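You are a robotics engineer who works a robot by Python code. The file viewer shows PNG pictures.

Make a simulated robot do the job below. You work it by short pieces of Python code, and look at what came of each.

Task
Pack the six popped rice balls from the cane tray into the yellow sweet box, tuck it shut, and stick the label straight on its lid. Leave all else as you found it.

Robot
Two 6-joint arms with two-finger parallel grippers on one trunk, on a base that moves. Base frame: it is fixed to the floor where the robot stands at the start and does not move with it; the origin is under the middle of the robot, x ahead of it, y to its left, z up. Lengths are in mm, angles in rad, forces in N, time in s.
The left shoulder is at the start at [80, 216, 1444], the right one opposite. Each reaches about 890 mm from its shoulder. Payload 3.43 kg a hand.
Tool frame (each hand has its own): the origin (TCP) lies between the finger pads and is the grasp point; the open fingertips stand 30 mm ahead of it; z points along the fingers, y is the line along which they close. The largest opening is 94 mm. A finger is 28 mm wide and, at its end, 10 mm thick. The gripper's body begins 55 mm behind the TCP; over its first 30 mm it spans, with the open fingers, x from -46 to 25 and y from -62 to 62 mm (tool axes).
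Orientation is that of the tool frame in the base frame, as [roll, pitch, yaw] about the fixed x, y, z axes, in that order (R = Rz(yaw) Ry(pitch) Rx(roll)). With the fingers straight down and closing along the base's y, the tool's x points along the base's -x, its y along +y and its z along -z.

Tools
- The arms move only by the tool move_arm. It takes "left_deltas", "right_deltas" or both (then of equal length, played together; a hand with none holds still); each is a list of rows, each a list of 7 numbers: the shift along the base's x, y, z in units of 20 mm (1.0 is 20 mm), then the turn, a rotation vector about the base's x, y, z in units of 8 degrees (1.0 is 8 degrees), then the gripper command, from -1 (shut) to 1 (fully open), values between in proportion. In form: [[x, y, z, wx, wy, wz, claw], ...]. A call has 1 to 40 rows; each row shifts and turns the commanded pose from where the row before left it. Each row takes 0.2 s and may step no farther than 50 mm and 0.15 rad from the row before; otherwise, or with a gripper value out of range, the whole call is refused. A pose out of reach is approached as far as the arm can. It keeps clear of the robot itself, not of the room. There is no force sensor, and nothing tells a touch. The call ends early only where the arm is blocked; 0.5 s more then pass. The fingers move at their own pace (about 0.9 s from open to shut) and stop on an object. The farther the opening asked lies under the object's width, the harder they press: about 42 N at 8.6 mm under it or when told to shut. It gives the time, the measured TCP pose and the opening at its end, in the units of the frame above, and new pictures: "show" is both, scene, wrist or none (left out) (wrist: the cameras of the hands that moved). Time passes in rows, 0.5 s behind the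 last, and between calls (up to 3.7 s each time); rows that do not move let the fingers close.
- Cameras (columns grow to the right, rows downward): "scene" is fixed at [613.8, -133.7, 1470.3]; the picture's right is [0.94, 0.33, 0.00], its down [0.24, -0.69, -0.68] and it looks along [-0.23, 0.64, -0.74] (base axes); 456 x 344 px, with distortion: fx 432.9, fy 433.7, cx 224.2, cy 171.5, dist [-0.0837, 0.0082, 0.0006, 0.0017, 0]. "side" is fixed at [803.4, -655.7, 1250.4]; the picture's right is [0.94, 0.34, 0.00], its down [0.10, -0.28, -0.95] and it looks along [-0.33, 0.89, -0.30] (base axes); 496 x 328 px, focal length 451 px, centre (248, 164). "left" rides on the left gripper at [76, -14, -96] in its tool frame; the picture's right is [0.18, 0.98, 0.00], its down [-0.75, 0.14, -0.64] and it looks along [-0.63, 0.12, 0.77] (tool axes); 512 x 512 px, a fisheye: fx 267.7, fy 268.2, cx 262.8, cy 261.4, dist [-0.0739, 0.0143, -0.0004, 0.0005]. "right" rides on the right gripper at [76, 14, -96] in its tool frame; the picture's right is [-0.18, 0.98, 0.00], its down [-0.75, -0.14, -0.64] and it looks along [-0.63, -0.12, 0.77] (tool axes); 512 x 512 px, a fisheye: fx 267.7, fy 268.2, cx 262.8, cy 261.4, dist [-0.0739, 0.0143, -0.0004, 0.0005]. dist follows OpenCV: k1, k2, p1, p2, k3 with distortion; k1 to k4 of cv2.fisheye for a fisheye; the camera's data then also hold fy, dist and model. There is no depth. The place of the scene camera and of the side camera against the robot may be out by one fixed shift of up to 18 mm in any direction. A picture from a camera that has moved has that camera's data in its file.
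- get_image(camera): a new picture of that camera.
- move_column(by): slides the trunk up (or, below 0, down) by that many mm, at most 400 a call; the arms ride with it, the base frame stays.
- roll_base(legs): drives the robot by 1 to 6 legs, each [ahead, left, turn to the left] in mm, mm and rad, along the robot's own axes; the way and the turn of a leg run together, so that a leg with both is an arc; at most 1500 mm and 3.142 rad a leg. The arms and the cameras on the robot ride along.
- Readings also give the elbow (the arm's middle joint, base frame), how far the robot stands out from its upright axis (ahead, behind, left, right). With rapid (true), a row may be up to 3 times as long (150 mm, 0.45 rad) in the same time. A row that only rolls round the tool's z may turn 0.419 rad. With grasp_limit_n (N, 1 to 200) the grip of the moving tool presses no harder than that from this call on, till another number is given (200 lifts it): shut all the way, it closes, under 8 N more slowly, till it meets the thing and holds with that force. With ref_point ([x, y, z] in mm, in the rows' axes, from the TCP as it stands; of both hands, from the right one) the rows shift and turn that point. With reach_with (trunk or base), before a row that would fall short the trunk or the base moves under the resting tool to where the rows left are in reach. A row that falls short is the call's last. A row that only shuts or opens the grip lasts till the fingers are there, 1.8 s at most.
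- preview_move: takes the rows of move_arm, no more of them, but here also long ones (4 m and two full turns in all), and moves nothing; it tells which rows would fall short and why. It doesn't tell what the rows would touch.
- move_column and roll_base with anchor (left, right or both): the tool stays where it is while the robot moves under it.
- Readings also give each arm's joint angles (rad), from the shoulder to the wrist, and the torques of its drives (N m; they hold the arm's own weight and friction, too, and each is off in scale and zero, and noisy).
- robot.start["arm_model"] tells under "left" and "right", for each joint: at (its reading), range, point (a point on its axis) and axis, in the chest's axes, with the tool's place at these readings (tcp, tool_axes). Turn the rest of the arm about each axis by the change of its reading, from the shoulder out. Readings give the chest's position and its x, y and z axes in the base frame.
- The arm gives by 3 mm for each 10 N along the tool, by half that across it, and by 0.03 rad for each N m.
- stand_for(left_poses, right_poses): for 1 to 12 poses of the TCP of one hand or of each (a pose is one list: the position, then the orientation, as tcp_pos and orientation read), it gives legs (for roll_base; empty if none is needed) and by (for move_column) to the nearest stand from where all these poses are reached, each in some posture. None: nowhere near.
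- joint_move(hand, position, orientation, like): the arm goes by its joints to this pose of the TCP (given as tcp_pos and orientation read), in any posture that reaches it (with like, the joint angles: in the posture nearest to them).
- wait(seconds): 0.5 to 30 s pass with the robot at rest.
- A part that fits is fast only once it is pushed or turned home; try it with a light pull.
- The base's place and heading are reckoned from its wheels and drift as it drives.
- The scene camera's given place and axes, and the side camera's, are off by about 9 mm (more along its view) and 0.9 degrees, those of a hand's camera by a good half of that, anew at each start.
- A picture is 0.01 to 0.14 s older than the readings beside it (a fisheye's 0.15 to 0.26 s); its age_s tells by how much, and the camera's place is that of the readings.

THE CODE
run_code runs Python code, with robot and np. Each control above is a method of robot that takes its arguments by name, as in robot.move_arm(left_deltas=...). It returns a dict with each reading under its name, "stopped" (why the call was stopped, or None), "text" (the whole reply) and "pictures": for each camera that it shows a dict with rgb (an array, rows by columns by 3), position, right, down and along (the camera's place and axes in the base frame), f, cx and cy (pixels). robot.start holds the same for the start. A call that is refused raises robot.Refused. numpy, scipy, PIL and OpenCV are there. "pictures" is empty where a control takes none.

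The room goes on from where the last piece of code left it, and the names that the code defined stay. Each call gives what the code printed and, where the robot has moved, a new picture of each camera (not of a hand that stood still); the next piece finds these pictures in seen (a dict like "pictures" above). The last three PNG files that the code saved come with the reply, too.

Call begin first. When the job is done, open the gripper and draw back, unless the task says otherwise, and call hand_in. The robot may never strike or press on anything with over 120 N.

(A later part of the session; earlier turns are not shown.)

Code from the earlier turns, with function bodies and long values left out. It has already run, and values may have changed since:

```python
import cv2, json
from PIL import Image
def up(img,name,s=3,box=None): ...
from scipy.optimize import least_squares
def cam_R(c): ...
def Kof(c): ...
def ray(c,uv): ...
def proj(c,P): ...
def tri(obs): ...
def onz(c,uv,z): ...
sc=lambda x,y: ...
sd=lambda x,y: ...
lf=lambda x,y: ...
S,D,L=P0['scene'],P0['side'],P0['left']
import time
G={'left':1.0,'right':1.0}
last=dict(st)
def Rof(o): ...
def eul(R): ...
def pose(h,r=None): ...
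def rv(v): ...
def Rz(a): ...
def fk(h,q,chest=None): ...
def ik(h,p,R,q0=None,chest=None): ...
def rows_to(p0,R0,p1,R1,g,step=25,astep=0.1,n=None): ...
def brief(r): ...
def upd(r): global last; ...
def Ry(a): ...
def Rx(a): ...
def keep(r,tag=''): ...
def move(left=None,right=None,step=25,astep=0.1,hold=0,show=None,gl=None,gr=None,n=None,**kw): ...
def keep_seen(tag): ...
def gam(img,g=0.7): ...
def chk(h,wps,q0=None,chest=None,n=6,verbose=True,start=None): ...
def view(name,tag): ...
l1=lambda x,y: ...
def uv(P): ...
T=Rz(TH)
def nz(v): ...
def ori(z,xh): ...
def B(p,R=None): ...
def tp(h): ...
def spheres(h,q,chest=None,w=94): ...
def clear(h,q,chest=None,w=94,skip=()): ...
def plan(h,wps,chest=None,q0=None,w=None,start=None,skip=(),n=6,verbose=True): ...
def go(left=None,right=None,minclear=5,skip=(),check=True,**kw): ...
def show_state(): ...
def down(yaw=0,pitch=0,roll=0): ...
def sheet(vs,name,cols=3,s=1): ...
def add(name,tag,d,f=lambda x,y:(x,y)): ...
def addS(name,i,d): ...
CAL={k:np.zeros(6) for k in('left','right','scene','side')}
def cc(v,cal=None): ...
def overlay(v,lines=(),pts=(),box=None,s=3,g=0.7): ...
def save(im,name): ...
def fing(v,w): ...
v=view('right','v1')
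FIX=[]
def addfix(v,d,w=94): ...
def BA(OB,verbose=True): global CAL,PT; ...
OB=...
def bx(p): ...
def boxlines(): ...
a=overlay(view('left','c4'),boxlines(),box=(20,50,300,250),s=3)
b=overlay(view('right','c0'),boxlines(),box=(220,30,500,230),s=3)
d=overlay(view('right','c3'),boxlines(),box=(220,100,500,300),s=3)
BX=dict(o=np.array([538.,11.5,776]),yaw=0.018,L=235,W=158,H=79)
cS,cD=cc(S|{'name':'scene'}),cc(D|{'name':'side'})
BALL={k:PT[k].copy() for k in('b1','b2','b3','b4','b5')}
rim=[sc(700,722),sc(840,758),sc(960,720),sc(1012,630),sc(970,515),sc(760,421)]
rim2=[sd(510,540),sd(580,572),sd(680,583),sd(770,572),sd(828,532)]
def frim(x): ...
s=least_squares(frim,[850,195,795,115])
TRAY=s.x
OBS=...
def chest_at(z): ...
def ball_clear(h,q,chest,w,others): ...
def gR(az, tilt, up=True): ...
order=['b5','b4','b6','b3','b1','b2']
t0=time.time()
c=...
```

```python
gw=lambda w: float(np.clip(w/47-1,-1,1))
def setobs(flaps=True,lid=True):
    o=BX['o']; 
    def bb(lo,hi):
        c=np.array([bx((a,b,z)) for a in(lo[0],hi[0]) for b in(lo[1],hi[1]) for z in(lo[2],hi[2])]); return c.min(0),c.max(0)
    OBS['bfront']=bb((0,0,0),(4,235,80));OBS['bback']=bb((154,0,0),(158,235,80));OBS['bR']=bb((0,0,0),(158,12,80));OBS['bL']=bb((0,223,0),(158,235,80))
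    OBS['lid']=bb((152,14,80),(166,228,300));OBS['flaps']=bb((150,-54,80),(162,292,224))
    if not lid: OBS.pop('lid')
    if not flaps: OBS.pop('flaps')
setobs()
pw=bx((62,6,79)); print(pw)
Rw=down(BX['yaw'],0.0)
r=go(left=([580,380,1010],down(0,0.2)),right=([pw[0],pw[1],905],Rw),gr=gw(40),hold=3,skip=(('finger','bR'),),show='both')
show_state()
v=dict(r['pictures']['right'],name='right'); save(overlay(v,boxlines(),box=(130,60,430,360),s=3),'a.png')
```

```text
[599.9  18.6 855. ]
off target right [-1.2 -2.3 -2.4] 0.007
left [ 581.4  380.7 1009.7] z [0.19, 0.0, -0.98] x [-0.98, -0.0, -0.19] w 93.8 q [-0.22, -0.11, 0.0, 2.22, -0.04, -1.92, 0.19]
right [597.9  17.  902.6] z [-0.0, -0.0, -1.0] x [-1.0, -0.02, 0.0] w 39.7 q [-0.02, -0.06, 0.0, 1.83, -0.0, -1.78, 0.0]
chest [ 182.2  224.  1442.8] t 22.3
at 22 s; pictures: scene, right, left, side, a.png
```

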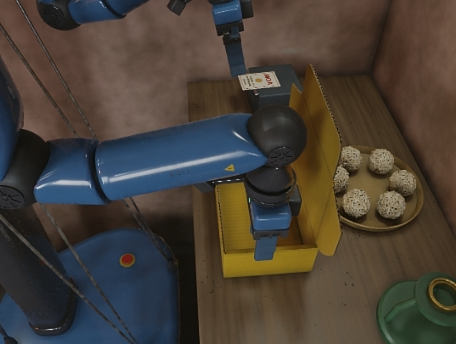

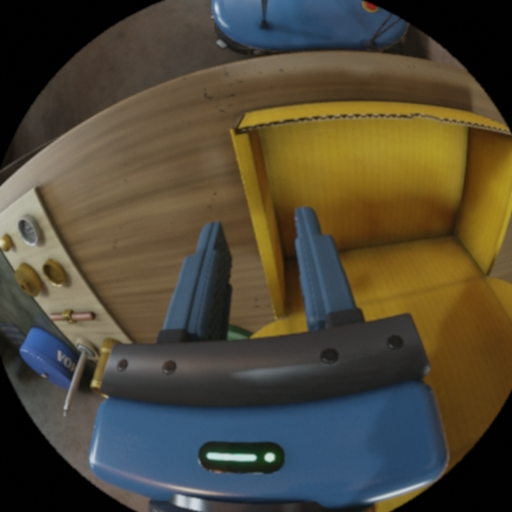

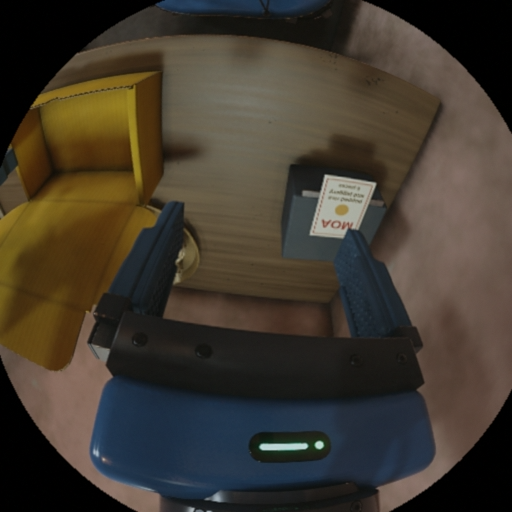

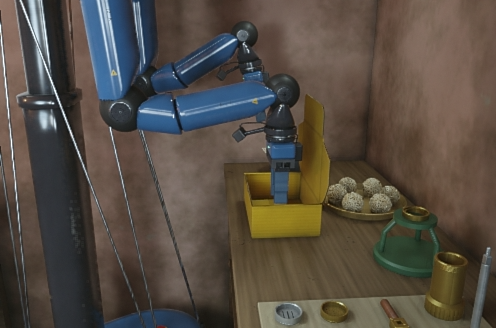

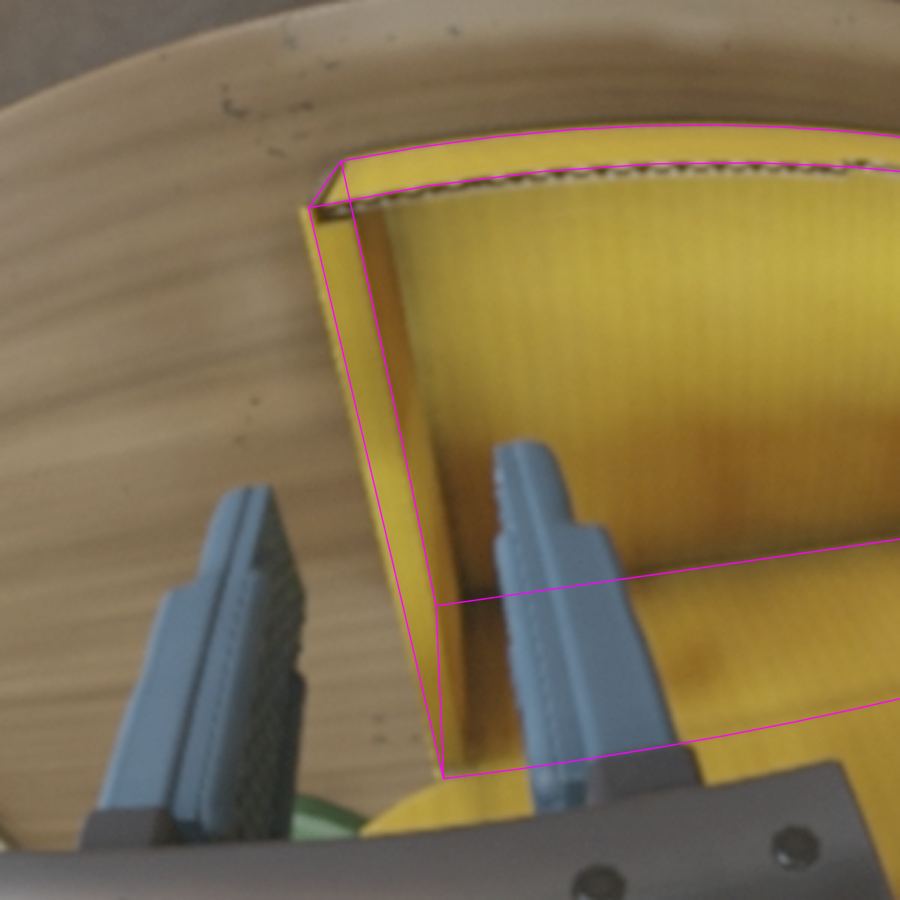

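```python
def grip(h,w,limit=None,hold=1,show=None):
    G[h]=gw(w); a={h+'_deltas':[[0,0,0,0,0,0,G[h]]]*hold}
    if limit: a['grasp_limit_n']=limit
    if show: a['show']=show
    r=upd(robot.move_arm(**a)); print(h,'width',r[h+'_gripper_width'],'stopped',r['stopped']); return r
r=go(right=([600,16.5,850],Rw),skip=('bR',),step=15)
grip('right',0,limit=10,hold=3); show_state()
p,R=tp('right')
if 5<last['right_gripper_width']<14:
    r=go(right=(p+[0,-110,0.5],R),check=False,step=10,hold=1)
show_state()
```

```text
right width 13.8 stopped None
left [ 581.3  380.9 1009.7] z [0.19, 0.0, -0.98] x [-0.98, -0.0, -0.19] w 93.8 q [-0.22, -0.11, 0.0, 2.22, -0.04, -1.92, 0.19]
right [599.4  16.4 850.4] z [-0.01, 0.0, -1.0] x [-1.0, -0.01, 0.0] w 13.8 q [-0.01, -0.05, 0.0, 1.66, 0.0, -1.62, 0.01]
chest [ 182.1  224.3 1442.8] t 26.4
off target right [ 1.5  2.9 -0.8] 0.002
left [ 581.5  380.9 1009.6] z [0.19, 0.0, -0.98] x [-0.98, -0.0, -0.19] w 93.8 q [-0.22, -0.11, 0.0, 2.22, -0.04, -1.92, 0.19]
right [602.  -91.6 850.1] z [-0.01, 0.0, -1.0] x [-1.0, -0.01, 0.0] w 13.8 q [0.3, -0.01, 0.0, 1.61, 0.0, -1.61, -0.31]
chest [ 182.3  224.2 1442.8] t 29.2
at 29 s; pictures: scene, right, side
```

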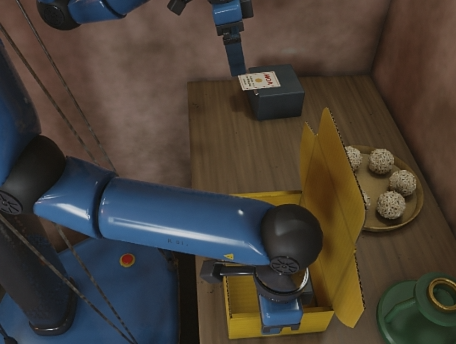

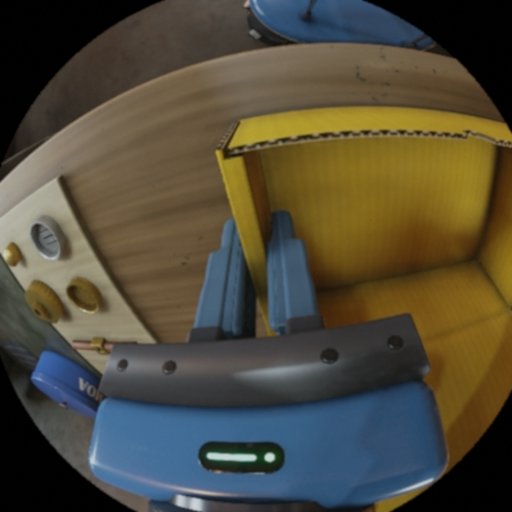

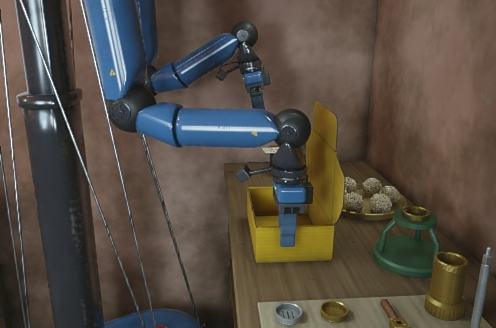

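```python
grip('right',40)
p,R=tp('right')
r=go(right=[(p+[0,0,65],R),([560,-190,940],down(0.5,0.45))],check=False,hold=2,show='both')
BX['o']=BX['o']+[2.5,-108,0]; setobs()
v=dict(r['pictures']['right'],name='right'); a=overlay(v,boxlines(),s=2)
b=overlay(dict(r['pictures']['scene'],name='scene'),boxlines(),box=(170,90,456,344),s=4)
save(a,'a.png');save(b,'b.png')
def gR2(az,tilt,roll):
    return gR(az,tilt)@Rz(roll)
def lowtip(p,R,w): return min((p+R@np.array([x,y,30]))[2] for x in(-14,14) for y in(-w/2-10,w/2+10))
ch=chest_at(1300)
best={}
for order in (['b4','b5','b3','b6','b2','b1'],):
  for i,k in enumerate(order):
    res=[]
    for az in np.radians([-100,-80,-60,-40]):
      for tilt in np.radians([20,30,40]):
       for roll in np.radians([0,-30,-60,-90,30,60]):
        R=gR2(az,tilt,roll); p=BALL[k]-R[:,2]*15
        if lowtip(p,R,70)<783: continue
        q,e=ik('left',*B(p,R),q0=[-0.2,0.8,0,0.8,0.6,-1.2,1.5-roll],chest=ch)
        if e>1 or q[3]<0.3: continue
        c=clear('left',q,ch,70,skip=(('finger','table'),)); m=min(c.items(),key=lambda x:x[1]); bc=ball_clear('left',q,ch,70,order[i+1:])
        res.append((round(min(m[1],bc[0]*4,bc[1]*6)),round(np.degrees(az)),round(np.degrees(tilt)),round(np.degrees(roll)),m[0],round(m[1]),round(min(bc[0],999)),round(bc[1]),np.round(q,2).tolist()))
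    res.sort(reverse=True); best[k]=res
    for x in res[:4]: print(k,x)
```

```text
right width 39.7 stopped None
b4 (33, -40, 20, 0, ('cam', 'wallB'), 33, 10, 7, [-0.26, 0.76, 0.0, 0.77, 0.16, -1.22, 2.66])
b4 (20, -40, 30, 0, ('cam', 'wallB'), 52, 5, 7, [-0.23, 0.63, 0.0, 0.96, 0.26, -1.13, 2.61])
b4 (1, -40, 40, 0, ('finger', 'wallB'), 51, 0, 7, [-0.21, 0.53, 0.0, 1.06, 0.38, -0.99, 2.53])
b4 (-7, -60, 20, 0, ('cam', 'wallB'), 39, -2, 7, [-0.23, 0.85, 0.0, 0.59, 0.27, -1.22, 2.24])
b5 (77, -80, 20, 30, ('cam', 'flaps'), 77, 22, 13, [-0.21, 0.63, 0.0, 1.02, 0.32, -1.52, 1.42])
b5 (63, -100, 20, 0, ('body', 'wallB'), 84, 16, 15, [-0.2, 0.74, 0.0, 0.82, 0.35, -1.55, 1.58])
b5 (59, -100, 30, 0, ('body', 'disp'), 69, 15, 16, [-0.14, 0.76, 0.0, 0.74, 0.52, -1.52, 1.49])
b5 (54, -100, 20, 30, ('cam', 'flaps'), 70, 36, 9, [-0.2, 0.74, 0.0, 0.82, 0.35, -1.55, 1.05])
b3 (-11, -40, 40, 0, ('finger', 'wallB'), 23, -3, 9, [-0.3, 0.71, 0.0, 0.73, 0.36, -0.82, 2.57])
b3 (-11, -40, 30, 0, ('cam', 'wallB'), 24, -3, 7, [-0.32, 0.87, 0.0, 0.51, 0.24, -0.9, 2.65])
b6 (6, -60, 40, 0, ('body', 'flaps'), 10, 30, 1, [-0.26, 0.31, 0.0, 1.41, 0.51, -1.23, 2.29])
b6 (3, -60, 30, 0, ('body', 'flaps'), 8, 31, 0, [-0.31, 0.38, 0.0, 1.37, 0.36, -1.36, 2.38])
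b6 (0, -60, 20, 0, ('body', 'flaps'), 7, 32, 0, [-0.35, 0.46, 0.0, 1.29, 0.22, -1.48, 2.45])
b6 (-5, -40, 40, 0, ('body', 'flaps'), -5, 16, 7, [-0.35, 0.23, 0.0, 1.52, 0.26, -1.09, 2.74])
b2 (11, -40, 20, 0, ('fore', 'flaps'), 11, 11, 3, [-0.45, 0.94, 0.0, 0.41, 0.1, -1.02, 2.84])
b2 (-1, -40, 40, 0, ('fore', 'flaps'), -1, 1, 6, [-0.42, 0.61, 0.0, 0.92, 0.25, -0.87, 2.75])
b2 (-8, -40, 30, 0, ('fore', 'flaps'), -8, 6, 4, [-0.43, 0.73, 0.0, 0.77, 0.16, -1.0, 2.81])
b2 (-22, -60, 30, 0, ('fore', 'flaps'), 25, -6, 11, [-0.37, 0.84, 0.0, 0.56, 0.38, -1.02, 2.32])
b1 (39, -100, 40, 0, ('body', 'flaps'), 49, 999, 6, [-0.29, 0.85, 0.0, 0.48, 0.72, -1.32, 1.48])
b1 (30, -100, 30, 0, ('fore', 'flaps'), 42, 999, 5, [-0.34, 0.82, 0.0, 0.6, 0.53, -1.37, 1.63])
b1 (21, -100, 20, 0, ('fore', 'flaps'), 21, 999, 4, [-0.39, 0.83, 0.0, 0.62, 0.35, -1.39, 1.73])
b1 (8, -80, 30, 0, ('fore', 'flaps'), 29, 999, 1, [-0.36, 0.63, 0.0, 0.94, 0.46, -1.33, 2.04])
at 33 s; pictures: scene, right, side, a.png, b.png
```

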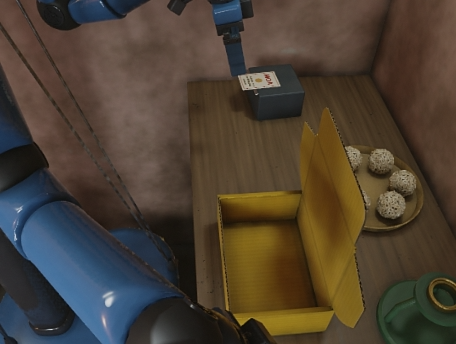

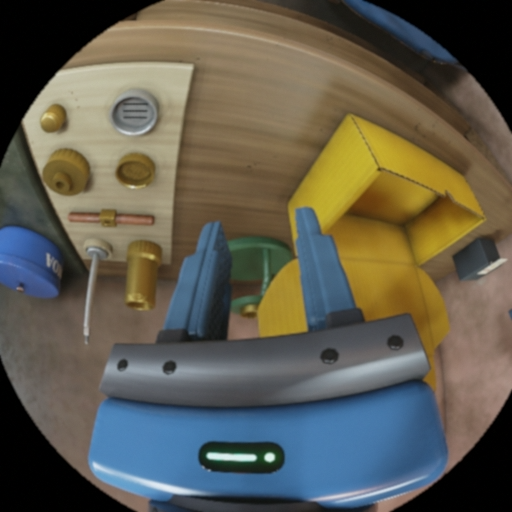

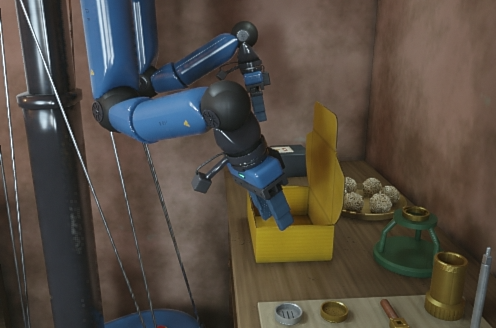

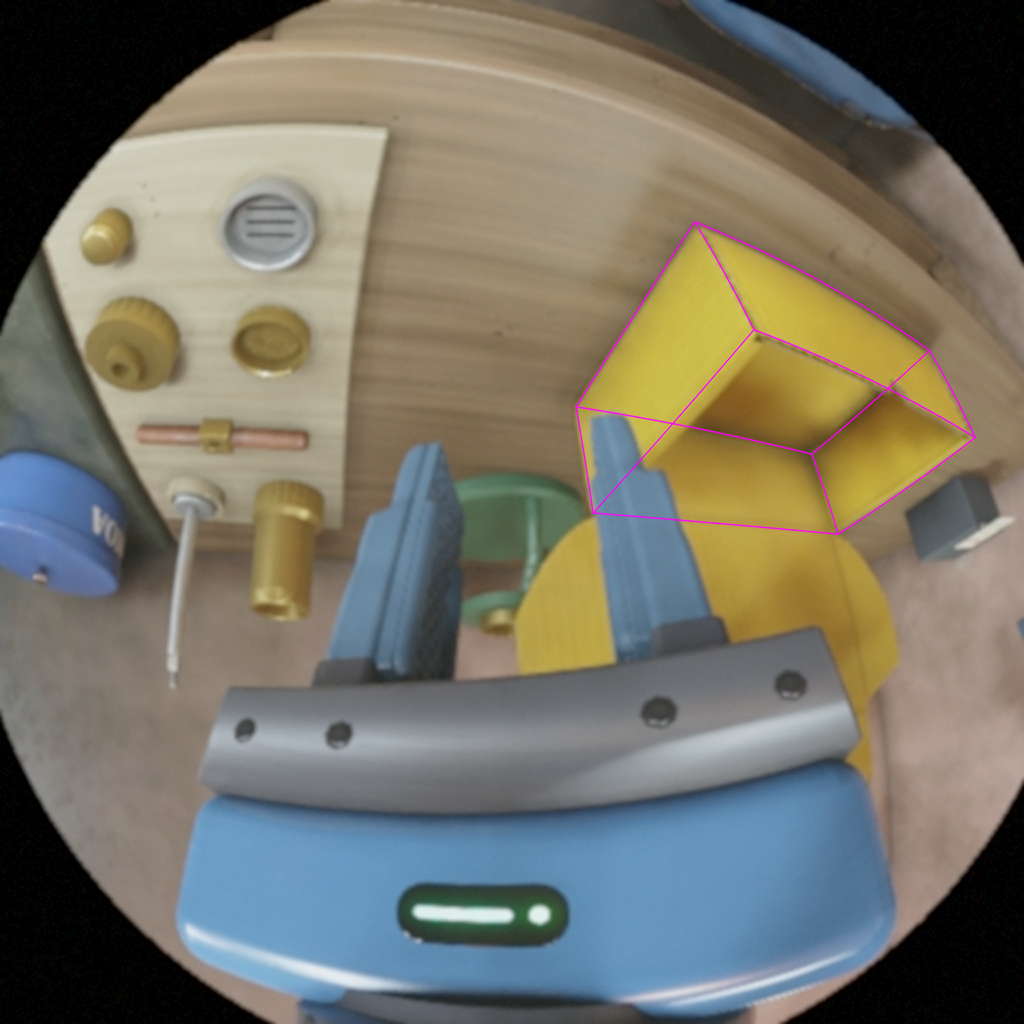

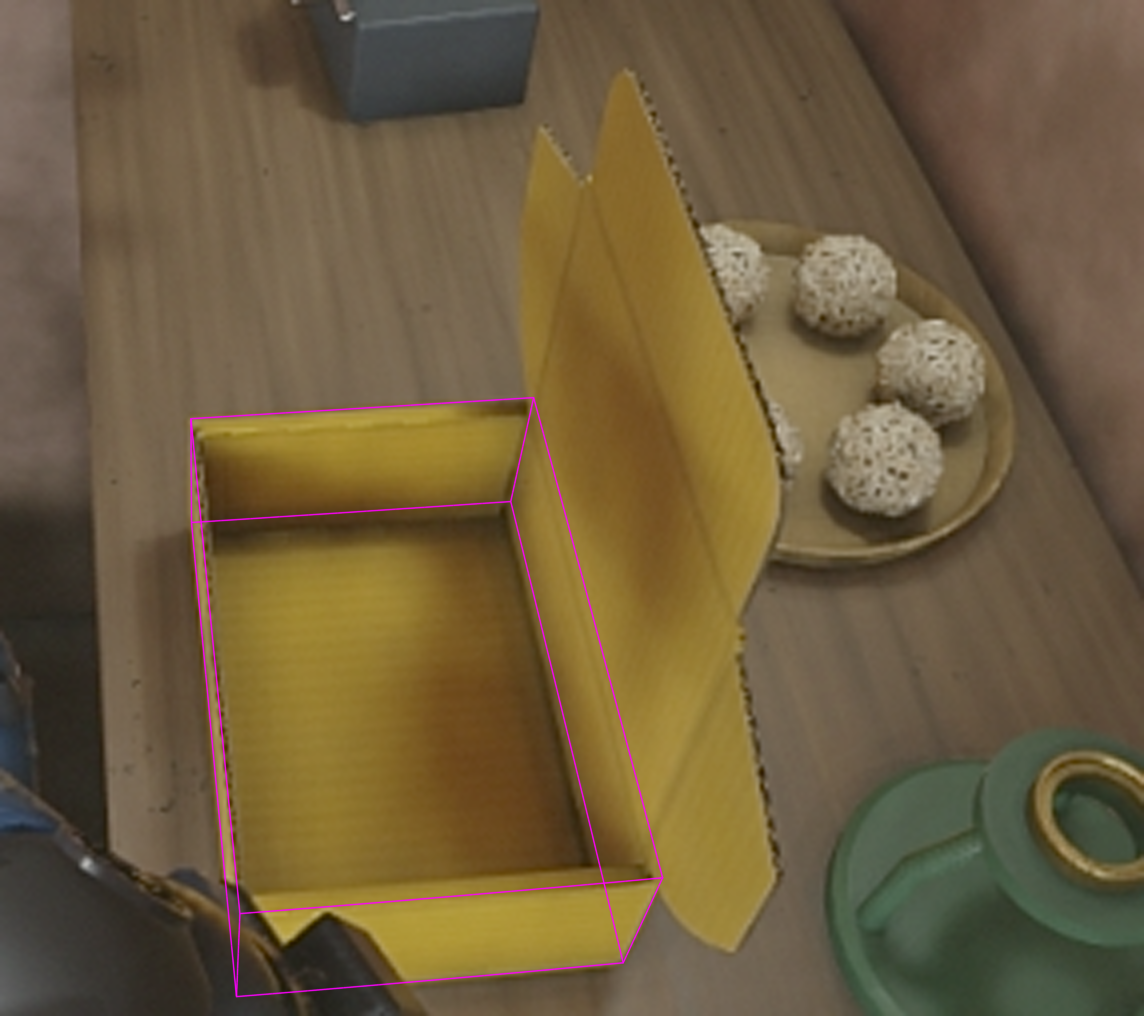

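```python
ch=chest_at(1290)
pl=([720,320,960],down(-0.3,0.45)); pr=([560,-210,920],down(0.4,0.6))
plan('left',[pl]);plan('right',[pr])
for h,x in(('left',pl),('right',pr)):
    q,e=ik(h,*B(*x),chest=ch); print(h,np.round(q,2).tolist(),e,sorted(clear(h,q,ch).items(),key=lambda x:x[1])[:2])
r=go(left=pl,right=pr,hold=2,show='both'); keep(r,'t0')
r=upd(robot.move_column(by=-153,anchor='both')); print(r['stopped']); show_state()
```

```text
left 0 [-0.26, 0.1, 0.0, 1.77, 0.02, -1.42, -0.05] [('finger/flaps', 59), ('body/flaps', 69), ('finger/disp', 86)]
ik err 0.0
right 0 [0.96, -0.08, 0.0, 1.8, 0.58, -1.57, -1.31] [('finger/bR', 86), ('finger/bfront', 86), ('finger/flaps', 108)]
ik err 0.0
left [-0.26, 0.27, 0.0, 2.06, 0.02, -1.89, -0.04] 2.846690969899385e-13 [(('finger', 'flaps'), np.float64(58.93465616920196)), (('body', 'flaps'), np.float64(69.45789107519653))]
right [0.96, 0.03, 0.0, 2.18, 0.64, -1.98, -1.02] 2.8823446978387295e-13 [(('finger', 'bR'), np.float64(68.36652165412357)), (('finger', 'bfront'), np.float64(68.38484054582246))]
None
left [719.8 320.  960.6] z [0.42, -0.13, -0.9] x [-0.86, 0.26, -0.44] w 93.8 q [-0.26, 0.27, 0.0, 2.07, 0.03, -1.89, -0.04]
right [ 559.2 -211.1  919.6] z [0.52, 0.22, -0.83] x [-0.76, -0.32, -0.56] w 39.7 q [0.96, 0.03, 0.0, 2.18, 0.64, -1.97, -1.02]
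chest [ 181.5  224.8 1292.8] t 37.4
at 37 s; pictures: scene, right, left, side
```

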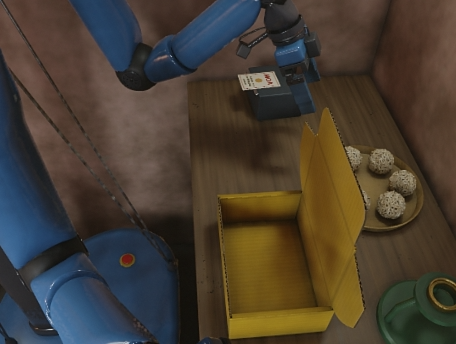

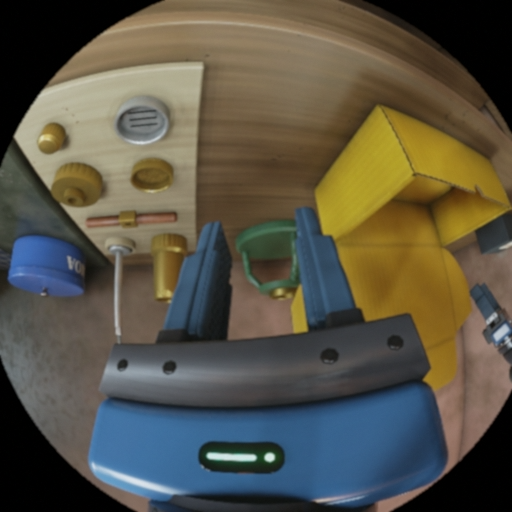

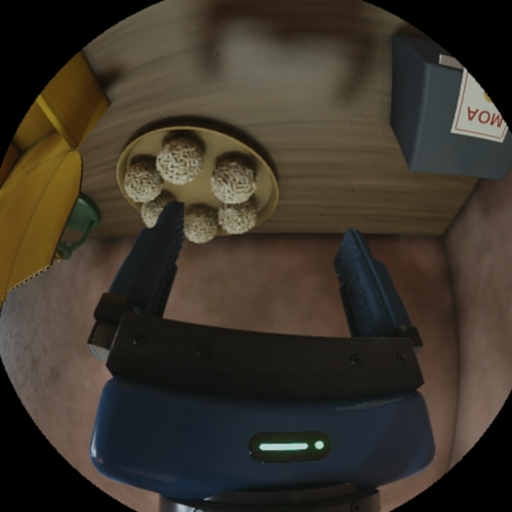

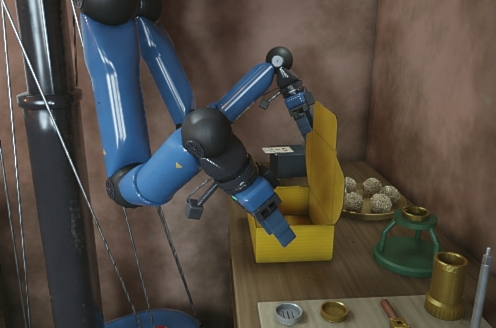

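```python
keep_seen('t1')
def balllines(v,keys=None,rad=27):
    c=cc(v); out=[]
    for k in (keys or BALL):
        P=BALL[k]; d=nz(P-c['position']); a=nz(np.cross(d,[0,0,1.01])); b=np.cross(d,a)
        out.append([P+rad*(a*np.cos(t)+b*np.sin(t)) for t in np.linspace(0,2*np.pi,25)])
    return out
def trayl(): return [[np.r_[TRAY[:2]+TRAY[3]*np.array([np.cos(t),np.sin(t)]),TRAY[2]] for t in np.linspace(0,2*np.pi,37)]]
v=view('left','t1'); save(overlay(v,balllines(v)+trayl(),box=(100,100,300,260),s=6,g=.55),'a.png')
r=go(left=([860,235,930],down(-0.3,0.2)),hold=2,show='both'); keep(r,'t2')
v=view('left','t2'); save(overlay(v,balllines(v)+trayl(),box=(40,0,360,300),s=4,g=.55),'b.png')
show_state()
```

```text
left [860.8 236.6 929.9] z [0.19, -0.06, -0.98] x [-0.93, 0.29, -0.2] w 93.8 q [-0.34, 0.78, 0.0, 1.12, -0.0, -1.71, 0.03]
right [ 558.  -210.1  919.8] z [0.52, 0.22, -0.83] x [-0.76, -0.32, -0.56] w 39.7 q [0.96, 0.03, 0.0, 2.18, 0.64, -1.97, -1.02]
chest [ 181.4  224.5 1291.3] t 39.4
at 39 s; pictures: scene, left, side, a.png, b.png
```

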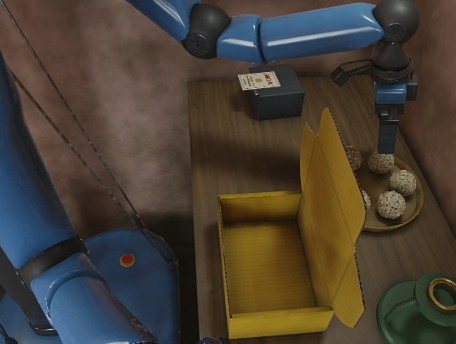

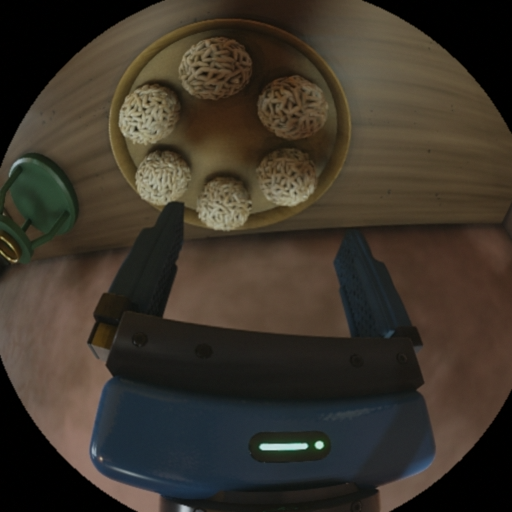

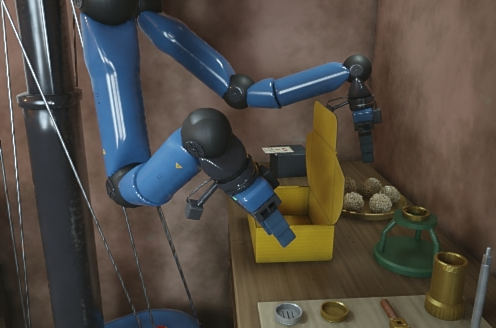

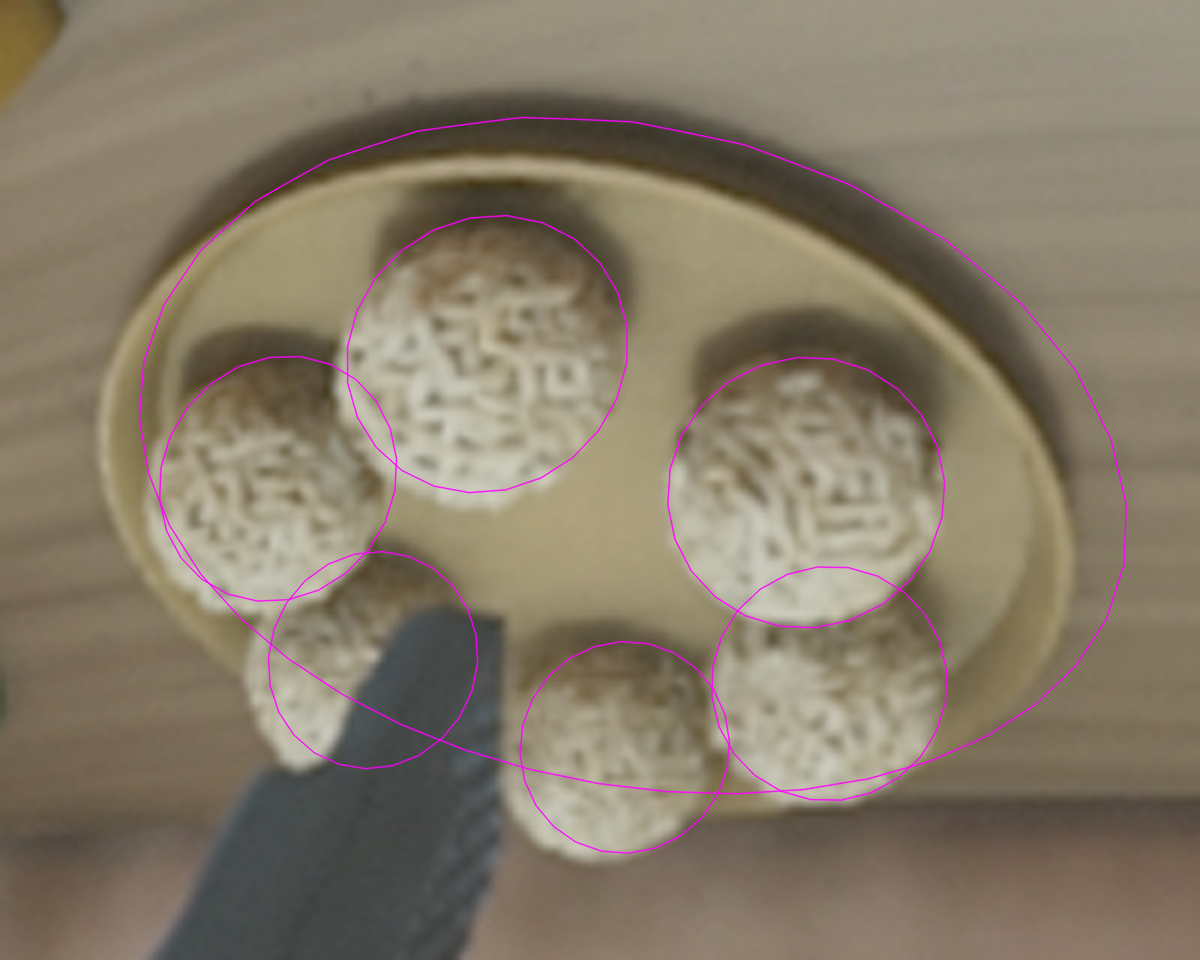

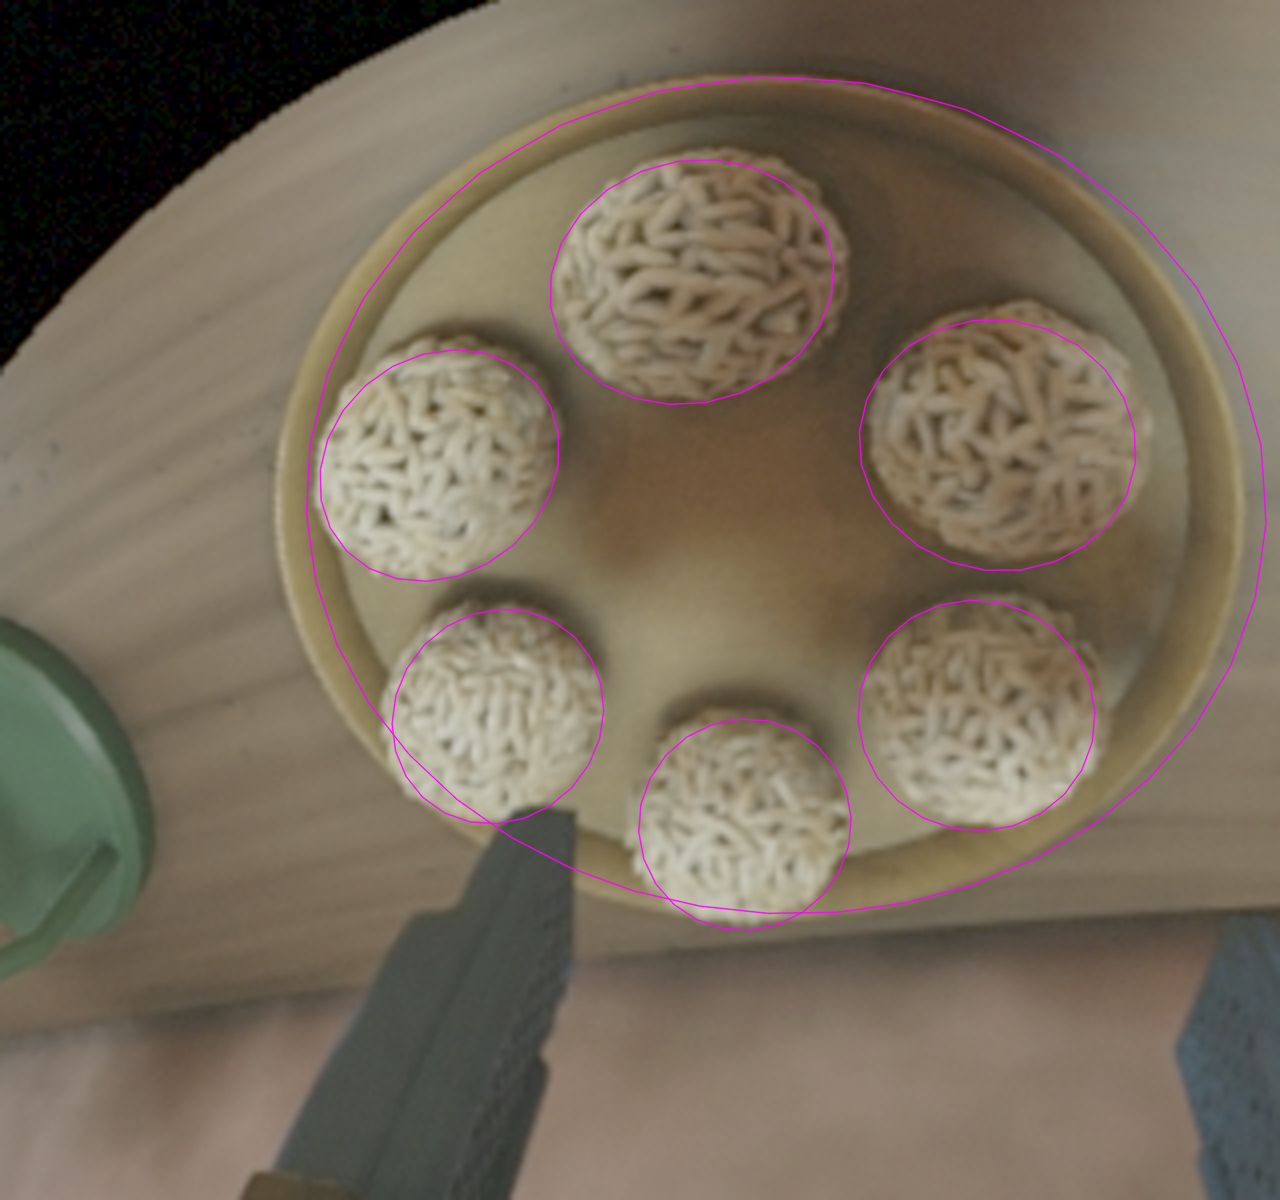

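```python
cr=lambda x0,y0,s:(lambda x,y:(x0+(x+.5)/s-.5,y0+(y+.5)/s-.5))
f1,f2=cr(100,100,6),cr(40,0,4)
add('left','t1',dict(b6=(480,362),b5=(805,492),b1=(270,487),b4=(828,690),b3=(612,755),b2=(355,668)),f1)
add('left','t2',dict(b6=(701,273),b5=(1008,429),b1=(436,459),b4=(984,709),b3=(738,814),b2=(492,711)),f2)
BA(OB)
for k in BALL: BALL[k]=PT[k].copy()
c1,c2=cc(view('left','t1')),cc(view('left','t2'))
ob=[(c1,f1(*p)) for p in[(104,430),(480,165),(1068,560),(800,228),(200,262)]]+[(c2,f2(*p)) for p in[(279,500),(740,78),(1239,510),(780,912),(408,238),(1100,205),(1118,768)]]
s=least_squares(lambda x:[np.linalg.norm(onz(c,p,x[2])[:2]-x[:2])-x[3] for c,p in ob],TRAY); TRAY=s.x; print(TRAY,s.fun)
```

```text
rms 0.9184148725699107 fix [ 2.3 -0.4  2.6  1.5 -1.3 -0.3  0.3  0.6 -0.5 -1.8  0.1  0.5 -1.2  0.5
  0.3 -0.4]
  big left c0 wc [-2.4  0.9]
  big left c1 tfl [-2.6 -0.1]
  big left c1 tfr [-2.5  4.4]
  big left c2 B [-3.2 -0.1]
  big right c0 tfl [-3.   1.2]
left [-0.9 -3.8 -7.6] [0.28, 0.08, 0.36]
right [ 0.7 -3.9 -4.5] [0.76, -0.12, -0.02]
scene [ 1.9  4.2 15.7] [0.29, -0.01, -0.78]
side [ 3.8 10.1 19.4] [0.62, -0.25, -0.19]
A [604.2 506.5 856.7]
B [611.6 448.  854.2]
C [701.3 458.3 854.6]
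D [694.7 518.8 855.7]
b1 [805.3 141.8 807. ]
b2 [873.2 132.8 807.1]
b3 [915.7 186.6 807.7]
b4 [889.  248.8 808.8]
b5 [821.9 258.7 810.1]
b6 [778.3 207.  811.4]
bbr [695.9  17.  777.5]
bc [ 531.8 -245.4  785.2]
bc2 [ 884.  -235.   794.6]
bfr [540.5  14.7 776.7]
dfr [748.7 435.1 857. ]
fL [687.9 304.3 975.2]
fR [694.8 -38.  974.7]
lcl [ 688.9  240.  1001.2]
lcr [ 693.9   33.7 1004.2]
m1 [ 578.3 -287.2  796.1]
m2 [ 653.3 -286.6  795.6]
m3 [ 574.3 -360.4  808. ]
tbr [694.4  15.5 854.7]
tc [484.4 594.9 780.8]
tfl [534.5 245.7 855.6]
tfr [538.3  12.7 855.2]
wc [982.4 603.7 778.6]
[843.8 197.9 803.9 108.2] [ 2.7 -0.4 -0.   0.7 -0.4  1.   0.2  1.2 -0.  -4.3  1.2 -1.8]
at 39 s; pictures: none, as the robot has not moved
```

```python
cS,cD=cc(view('scene','start')),cc(view('side','start'))
ob2=ob+[(cS,p) for p in rim]+[(cD,p) for p in rim2]
def frim(x):
    t=np.linspace(0,2*np.pi,1500); P=np.stack([x[0]+x[3]*np.cos(t),x[1]+x[3]*np.sin(t),x[2]+0*t],1); out=[]
    for c,p in ob2:
        o,d=ray(c,p); Q=P-o; out.append(np.min(np.linalg.norm(Q-np.outer(Q@d,d),axis=1)))
    return out
s=least_squares(frim,[845,198,798,110],diff_step=1e-3); print(s.x,s.fun); TRAY=s.x.copy()
def fpts(p,R,w):
    P=[(x,sg*(w/2+y),z) for sg in(-1,1) for x in(-14,-7,0,7,14) for z,ys in((30,(0,10)),(22,(10,)),(14,(10,)),(6,(0,16)),(-5,(16,)),(-20,(18,))) for y in ys]
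    return p+np.array(P)@R.T
def fclear(p,R,w,others):
    P=np.vstack([fpts(p-R[:,2]*s,R,w) for s in(0,8,16)])
    d=min([np.linalg.norm(P-BALL[k],axis=1).min()-27 for k in others]+[99])
    rr=np.linalg.norm(P[:,:2]-TRAY[:2],axis=1)
    dr=np.where(P[:,2]>TRAY[2],np.hypot(rr-TRAY[3],P[:,2]-TRAY[2]),TRAY[3]-(TRAY[2]-P[:,2])*0.35-rr).min()-2
    return d,dr,P[:,2].min()
def search(k,others,w=64,top=3):
    res=[]
    for az,tilt in [(0,0)]+[(a,t) for a in(-110,-80,-50,-20) for t in(12,24,36)]:
        z=gR(np.radians(az),np.radians(tilt+1e-3))[:,2]
        for cam in range(60,301,15):
            R=ori(z,[np.cos(np.radians(cam)),np.sin(np.radians(cam)),0])
            for dx in(-4,0,4):
                p=BALL[k]-R[:,2]*18+R[:,0]*dx; d,dr,zl=fclear(p,R,w,others)
                if zl<786 or min(d,dr)<1: continue
                res.append((min(d,dr,9)-abs(dx)*.4-tilt*.02,az,tilt,cam,dx,d,dr,p,R))
    res.sort(key=lambda x:-x[0]); out=[]
    for x in res[:150]:
        p,R=x[-2:]; q,e=ik('left',*B(p,R),q0=[-0.3,0.8,0,0.8,0.3,-1.3,np.clip(np.radians(x[3]-180)+.3,-2.5,2.5)])
        if e>1 or q[3]<0.35: continue
        m=min(clear('left',q,None,w,skip=(('finger','table'),)).items(),key=lambda x:x[1])
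        if m[1]<18: continue
        out.append((p,R)); print(k,np.round(x[:7],1).tolist(),m[0],round(m[1]),np.round(q,2).tolist())
        if len(out)>=top: break
    return out
order=['b5','b4','b6','b1','b3','b2']; GR={}
for i,k in enumerate(order): GR[k]=search(k,order[i+1:])
```

```text
[847.9 195.7 797.1 111.6] [2.6 3.5 1.9 2.8 2.6 1.1 1.7 1.8 0.9 3.3 2.5 1.9 0.8 0.5 2.5 1.6 2.8 3.
 1.5 4.5 2.8 0.3 0.3]
b4 [8.8, -50.0, 12.0, 75.0, 0.0, 10.9, 9.1] ('body', 'wallB') 42 [-0.27, 0.91, 0.0, 0.55, 0.13, -1.29, -1.61]
b4 [8.8, -50.0, 12.0, 255.0, 0.0, 10.9, 9.1] ('body', 'wallB') 36 [-0.27, 0.91, 0.0, 0.54, 0.13, -1.29, 1.53]
b4 [8.8, -20.0, 12.0, 75.0, 0.0, 12.1, 10.1] ('body', 'wallB') 48 [-0.3, 0.85, 0.0, 0.66, 0.01, -1.31, -1.54]
b6 [8.8, -110.0, 12.0, 150.0, 0.0, 14.6, 10.5] ('body', 'flaps') 33 [-0.35, 0.65, 0.0, 1.05, 0.21, -1.7, -0.15]
b6 [8.4, -80.0, 12.0, 150.0, 0.0, 13.5, 8.6] ('body', 'flaps') 22 [-0.36, 0.57, 0.0, 1.19, 0.18, -1.65, -0.14]
b6 [7.2, -110.0, 12.0, 135.0, 0.0, 23.6, 7.4] ('body', 'flaps') 25 [-0.35, 0.65, 0.0, 1.05, 0.21, -1.7, -0.41]
b3 [4.2, -20.0, 24.0, 180.0, -4.0, 6.2, 13.5] ('fore', 'flaps') 30 [-0.38, 0.91, 0.0, 0.5, -0.01, -0.99, 0.4]
at 39 s; pictures: none, as the robot has not moved
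```

```python
def search(k,others,w=63,top=2,cams=range(90,271,10)):
    res=[]
    for az,tilt in [(0,0)]+[(a,t) for a in(-120,-90,-60,-30,0) for t in(12,22,32)]:
        z=gR(np.radians(az),np.radians(tilt+1e-3))[:,2]; loc=[]
        for cam in cams:
            R=ori(z,[np.cos(np.radians(cam)),np.sin(np.radians(cam)),0])
            for dx in(-4,0,4):
                p=BALL[k]-R[:,2]*19+R[:,0]*dx; d,dr,zl=fclear(p,R,w,others)
                if zl<786 or min(d,dr)<-1: continue
                loc.append((min(d,dr,8)-abs(dx)*.4-tilt*.02,az,tilt,cam,dx,d,dr,p,R))
        loc.sort(key=lambda x:-x[0])
        for x in loc[:4]:
            p,R=x[-2:]; q,e=ik('left',*B(p,R),q0=[-0.3,0.8,0,0.8,0.3,-1.3,np.radians(x[3]-180)+.3])
            if e>1 or q[3]<0.25: continue
            m=min(clear('left',q,None,w,skip=(('finger','table'),)).items(),key=lambda x:x[1])
            res.append((min(x[0],m[1]/3.5),x,m,q))
    res.sort(key=lambda x:-x[0])
    for s,x,m,q in res[:top]: print(k,round(s,1),np.round(x[1:7],1).tolist(),m[0],round(m[1]),np.round(q,2).tolist())
    return [x[1][-2:] for x in res[:top]]
for k in BALL: search(k,[j for j in BALL if j!=k],top=1)
print()
order=['b5','b4','b6','b1','b3','b2']; GR={}
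for i,k in enumerate(order): GR[k]=search(k,order[i+1:])
```

```text
b1 4.9 [-120.0, 12.0, 140.0, 0.0, 17.3, 5.2] ('fore', 'flaps') 21 [-0.44, 0.97, 0.0, 0.43, 0.21, -1.42, -0.3]
b2 -2.2 [0.0, 22.0, 190.0, -4.0, 4.6, 0.2] ('fore', 'flaps') -8 [-0.53, 0.9, 0.0, 0.54, -0.21, -1.11, 0.77]
b4 3.5 [0.0, 12.0, 130.0, 0.0, 8.3, 3.8] ('body', 'wallB') 41 [-0.33, 0.87, 0.0, 0.64, -0.07, -1.31, -0.55]
b5 0.1 [0.0, 0.0, 200.0, 0.0, 17.8, 0.1] ('cam', 'flaps') 28 [-0.33, 0.74, 0.0, 0.89, 0.0, -1.64, 0.66]
b6 5.5 [-120.0, 22.0, 90.0, -4.0, 9.6, 7.5] ('body', 'flaps') 32 [-0.3, 0.72, 0.0, 0.89, 0.38, -1.7, -1.22]

b5 0.1 [0.0, 0.0, 200.0, 0.0, 17.8, 0.1] ('cam', 'flaps') 28 [-0.33, 0.74, 0.0, 0.89, 0.0, -1.64, 0.66]
b5 0.0 [0.0, 0.0, 110.0, 4.0, 1.6, 12.9] ('fore', 'flaps') 54 [-0.32, 0.73, 0.0, 0.91, 0.0, -1.65, -0.91]
b4 7.8 [-30.0, 12.0, 250.0, 0.0, 8.2, 12.5] ('body', 'wallB') 40 [-0.29, 0.86, 0.0, 0.65, 0.05, -1.31, 1.49]
b4 7.8 [-30.0, 12.0, 260.0, 0.0, 15.2, 9.2] ('body', 'wallB') 43 [-0.29, 0.86, 0.0, 0.65, 0.05, -1.31, 1.66]
b6 7.8 [-120.0, 12.0, 140.0, 0.0, 21.2, 10.0] ('body', 'flaps') 30 [-0.35, 0.68, 0.0, 1.0, 0.21, -1.71, -0.33]
b6 7.8 [-120.0, 12.0, 150.0, 0.0, 15.0, 11.9] ('fore', 'flaps') 35 [-0.35, 0.68, 0.0, 1.0, 0.21, -1.71, -0.15]
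b1 6.2 [-120.0, 12.0, 210.0, -4.0, 9.2, 9.4] ('fore', 'flaps') 26 [-0.43, 1.01, 0.0, 0.35, 0.21, -1.38, 0.89]
b1 5.9 [-120.0, 12.0, 210.0, 0.0, 13.2, 7.4] ('fore', 'flaps') 21 [-0.44, 0.97, 0.0, 0.43, 0.21, -1.42, 0.91]
b3 6.0 [-30.0, 22.0, 180.0, -4.0, 8.6, 15.3] ('body', 'wallB') 47 [-0.36, 1.01, 0.0, 0.31, 0.08, -0.95, 0.34]
b3 -0.7 [-30.0, 22.0, 170.0, -4.0, 1.3, 10.6] ('body', 'wallB') 39 [-0.36, 1.01, 0.0, 0.31, 0.08, -0.94, 0.16]
b2 7.2 [-60.0, 32.0, 110.0, 0.0, 99.0, 16.1] ('fore', 'flaps') 25 [-0.37, 0.77, 0.0, 0.74, 0.39, -1.09, -1.01]
b2 7.2 [-60.0, 32.0, 120.0, 0.0, 99.0, 13.0] ('fore', 'flaps') 25 [-0.37, 0.77, 0.0, 0.74, 0.39, -1.09, -0.8]
at 39 s; pictures: none, as the robot has not moved
```

```python
order=['b6','b5','b4','b1','b3','b2']; GR={}
for i,k in enumerate(order): GR[k]=search(k,order[i+1:],top=1)[0]
SLOT=[(108,57),(108,177),(108,117),(50,57),(50,117),(50,177)]
def search_place(slot,placed,off=np.array([0,0,19.]),w=59):
    c=bx((slot[0],slot[1],33)); res=[]
    for az,tilt in [(0,0)]+[(a,t) for a in(-40,0,30) for t in(10,17,24)]:
        z=gR(np.radians(az),np.radians(tilt+1e-3))[:,2]; loc=[]
        for cam in range(90,271,15):
            R=ori(z,[np.cos(np.radians(cam)),np.sin(np.radians(cam)),0]); p=c-R@off
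            P=np.vstack([fpts(p-R[:,2]*s,R,w) for s in(0,8,16)]); Pb=(P-BX['o'])@Rz(BX['yaw'])
            d=min([np.linalg.norm(P-b,axis=1).min()-27 for b in placed]+[99]); lo=Pb[Pb[:,2]<82]
            dw=min(lo[:,0].min()-4,154-lo[:,0].max(),lo[:,1].min()-12,223-lo[:,1].max(),lo[:,2].min()-3)
            if min(d,dw)<-3: continue
            q,e=ik('left',*B(p,R),q0=[-0.9,0.5,0,1.5,-0.1,-1.7,np.radians(cam-180)+.9])
            if e>1: continue
            m=min([x for x in clear('left',q,None,w).items() if x[0][0]!='finger'],key=lambda x:x[1])
            res.append((min(d,dw,m[1]/2,8)-abs(cam-165)*.005,az,tilt,cam,d,dw,m,q,p,R))
    res.sort(key=lambda x:-x[0]); x=res[0]; print(slot,np.round(x[:6],1).tolist(),x[6][0],round(x[6][1]),np.round(x[7],2).tolist())
    return c,x[-1]
PL=[]
for s_ in SLOT: PL.append(search_place(s_,[c for c,_ in PL]))
def hover(k):
    p,R=GR[k]; r=go(left=[([p[0]+10,p[1]+30,915],R),(p-R[:,2]*55,R)],gl=gw(63),hold=2,show='both'); keep(r,'h'+k)
    v=view('left','h'+k); save(overlay(v,balllines(v,[k]),box=(130,80,400,340),s=3,g=.55),'a.png'); show_state()
hover('b6')
```

```text
b6 5.5 [-120.0, 22.0, 90.0, -4.0, 9.6, 7.5] ('body', 'flaps') 32 [-0.3, 0.72, 0.0, 0.89, 0.38, -1.7, -1.22]
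b5 8.0 [0.0, 0.0, 130.0, 0.0, 9.9, 9.4] ('fore', 'flaps') 52 [-0.33, 0.74, 0.0, 0.89, 0.0, -1.64, -0.56]
b4 7.8 [-30.0, 12.0, 250.0, 0.0, 8.2, 12.5] ('body', 'wallB') 40 [-0.29, 0.86, 0.0, 0.65, 0.05, -1.31, 1.49]
b1 6.2 [-120.0, 12.0, 210.0, -4.0, 9.2, 9.4] ('fore', 'flaps') 26 [-0.43, 1.01, 0.0, 0.35, 0.21, -1.38, 0.89]
b3 6.0 [-30.0, 22.0, 180.0, -4.0, 8.6, 15.3] ('body', 'wallB') 47 [-0.36, 1.01, 0.0, 0.31, 0.08, -0.95, 0.34]
b2 7.2 [-60.0, 32.0, 110.0, 0.0, 99.0, 16.1] ('fore', 'flaps') 25 [-0.37, 0.77, 0.0, 0.74, 0.39, -1.09, -1.01]
(108, 57) [3.4, 0.0, 24.0, 270.0, 99.0, 3.9] ('body', 'bfront') 13 [-1.03, 0.63, 0.0, 1.03, -0.36, -1.44, 2.59]
(108, 177) [3.6, 0.0, 24.0, 135.0, 57.3, 3.8] ('body', 'flaps') 8 [-0.89, 0.32, 0.0, 1.54, -0.32, -1.58, 0.0]
(108, 117) [3.5, 0.0, 24.0, 90.0, 27.2, 3.9] ('body', 'bfront') 12 [-0.97, 0.46, 0.0, 1.32, -0.34, -1.53, -0.65]
(50, 57) [2.4, -40.0, 17.0, 180.0, 21.5, 2.5] ('body', 'bfront') 14 [-1.01, 0.49, 0.0, 1.31, -0.09, -1.51, 1.02]
(50, 117) [0.6, 0.0, 0.0, 225.0, 0.9, 2.9] ('body', 'flaps') 25 [-0.92, 0.53, 0.0, 1.26, 0.0, -1.8, 1.69]
(50, 177) [0.6, 0.0, 0.0, 225.0, 0.9, 2.1] ('body', 'flaps') 27 [-0.84, 0.39, 0.0, 1.49, 0.0, -1.88, 1.62]
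left [792.3 226.5 882.1] z [-0.19, -0.32, -0.93] x [-0.06, 0.95, -0.31] w 62.8 q [-0.26, 0.74, 0.0, 1.01, 0.38, -1.85, -1.2]
right [ 558.5 -210.3  919.6] z [0.52, 0.22, -0.82] x [-0.76, -0.32, -0.57] w 39.7 q [0.96, 0.03, 0.0, 2.18, 0.64, -1.97, -1.02]
chest [ 181.6  222.7 1290.6] t 42.8
at 43 s; pictures: scene, left, side, a.png
```

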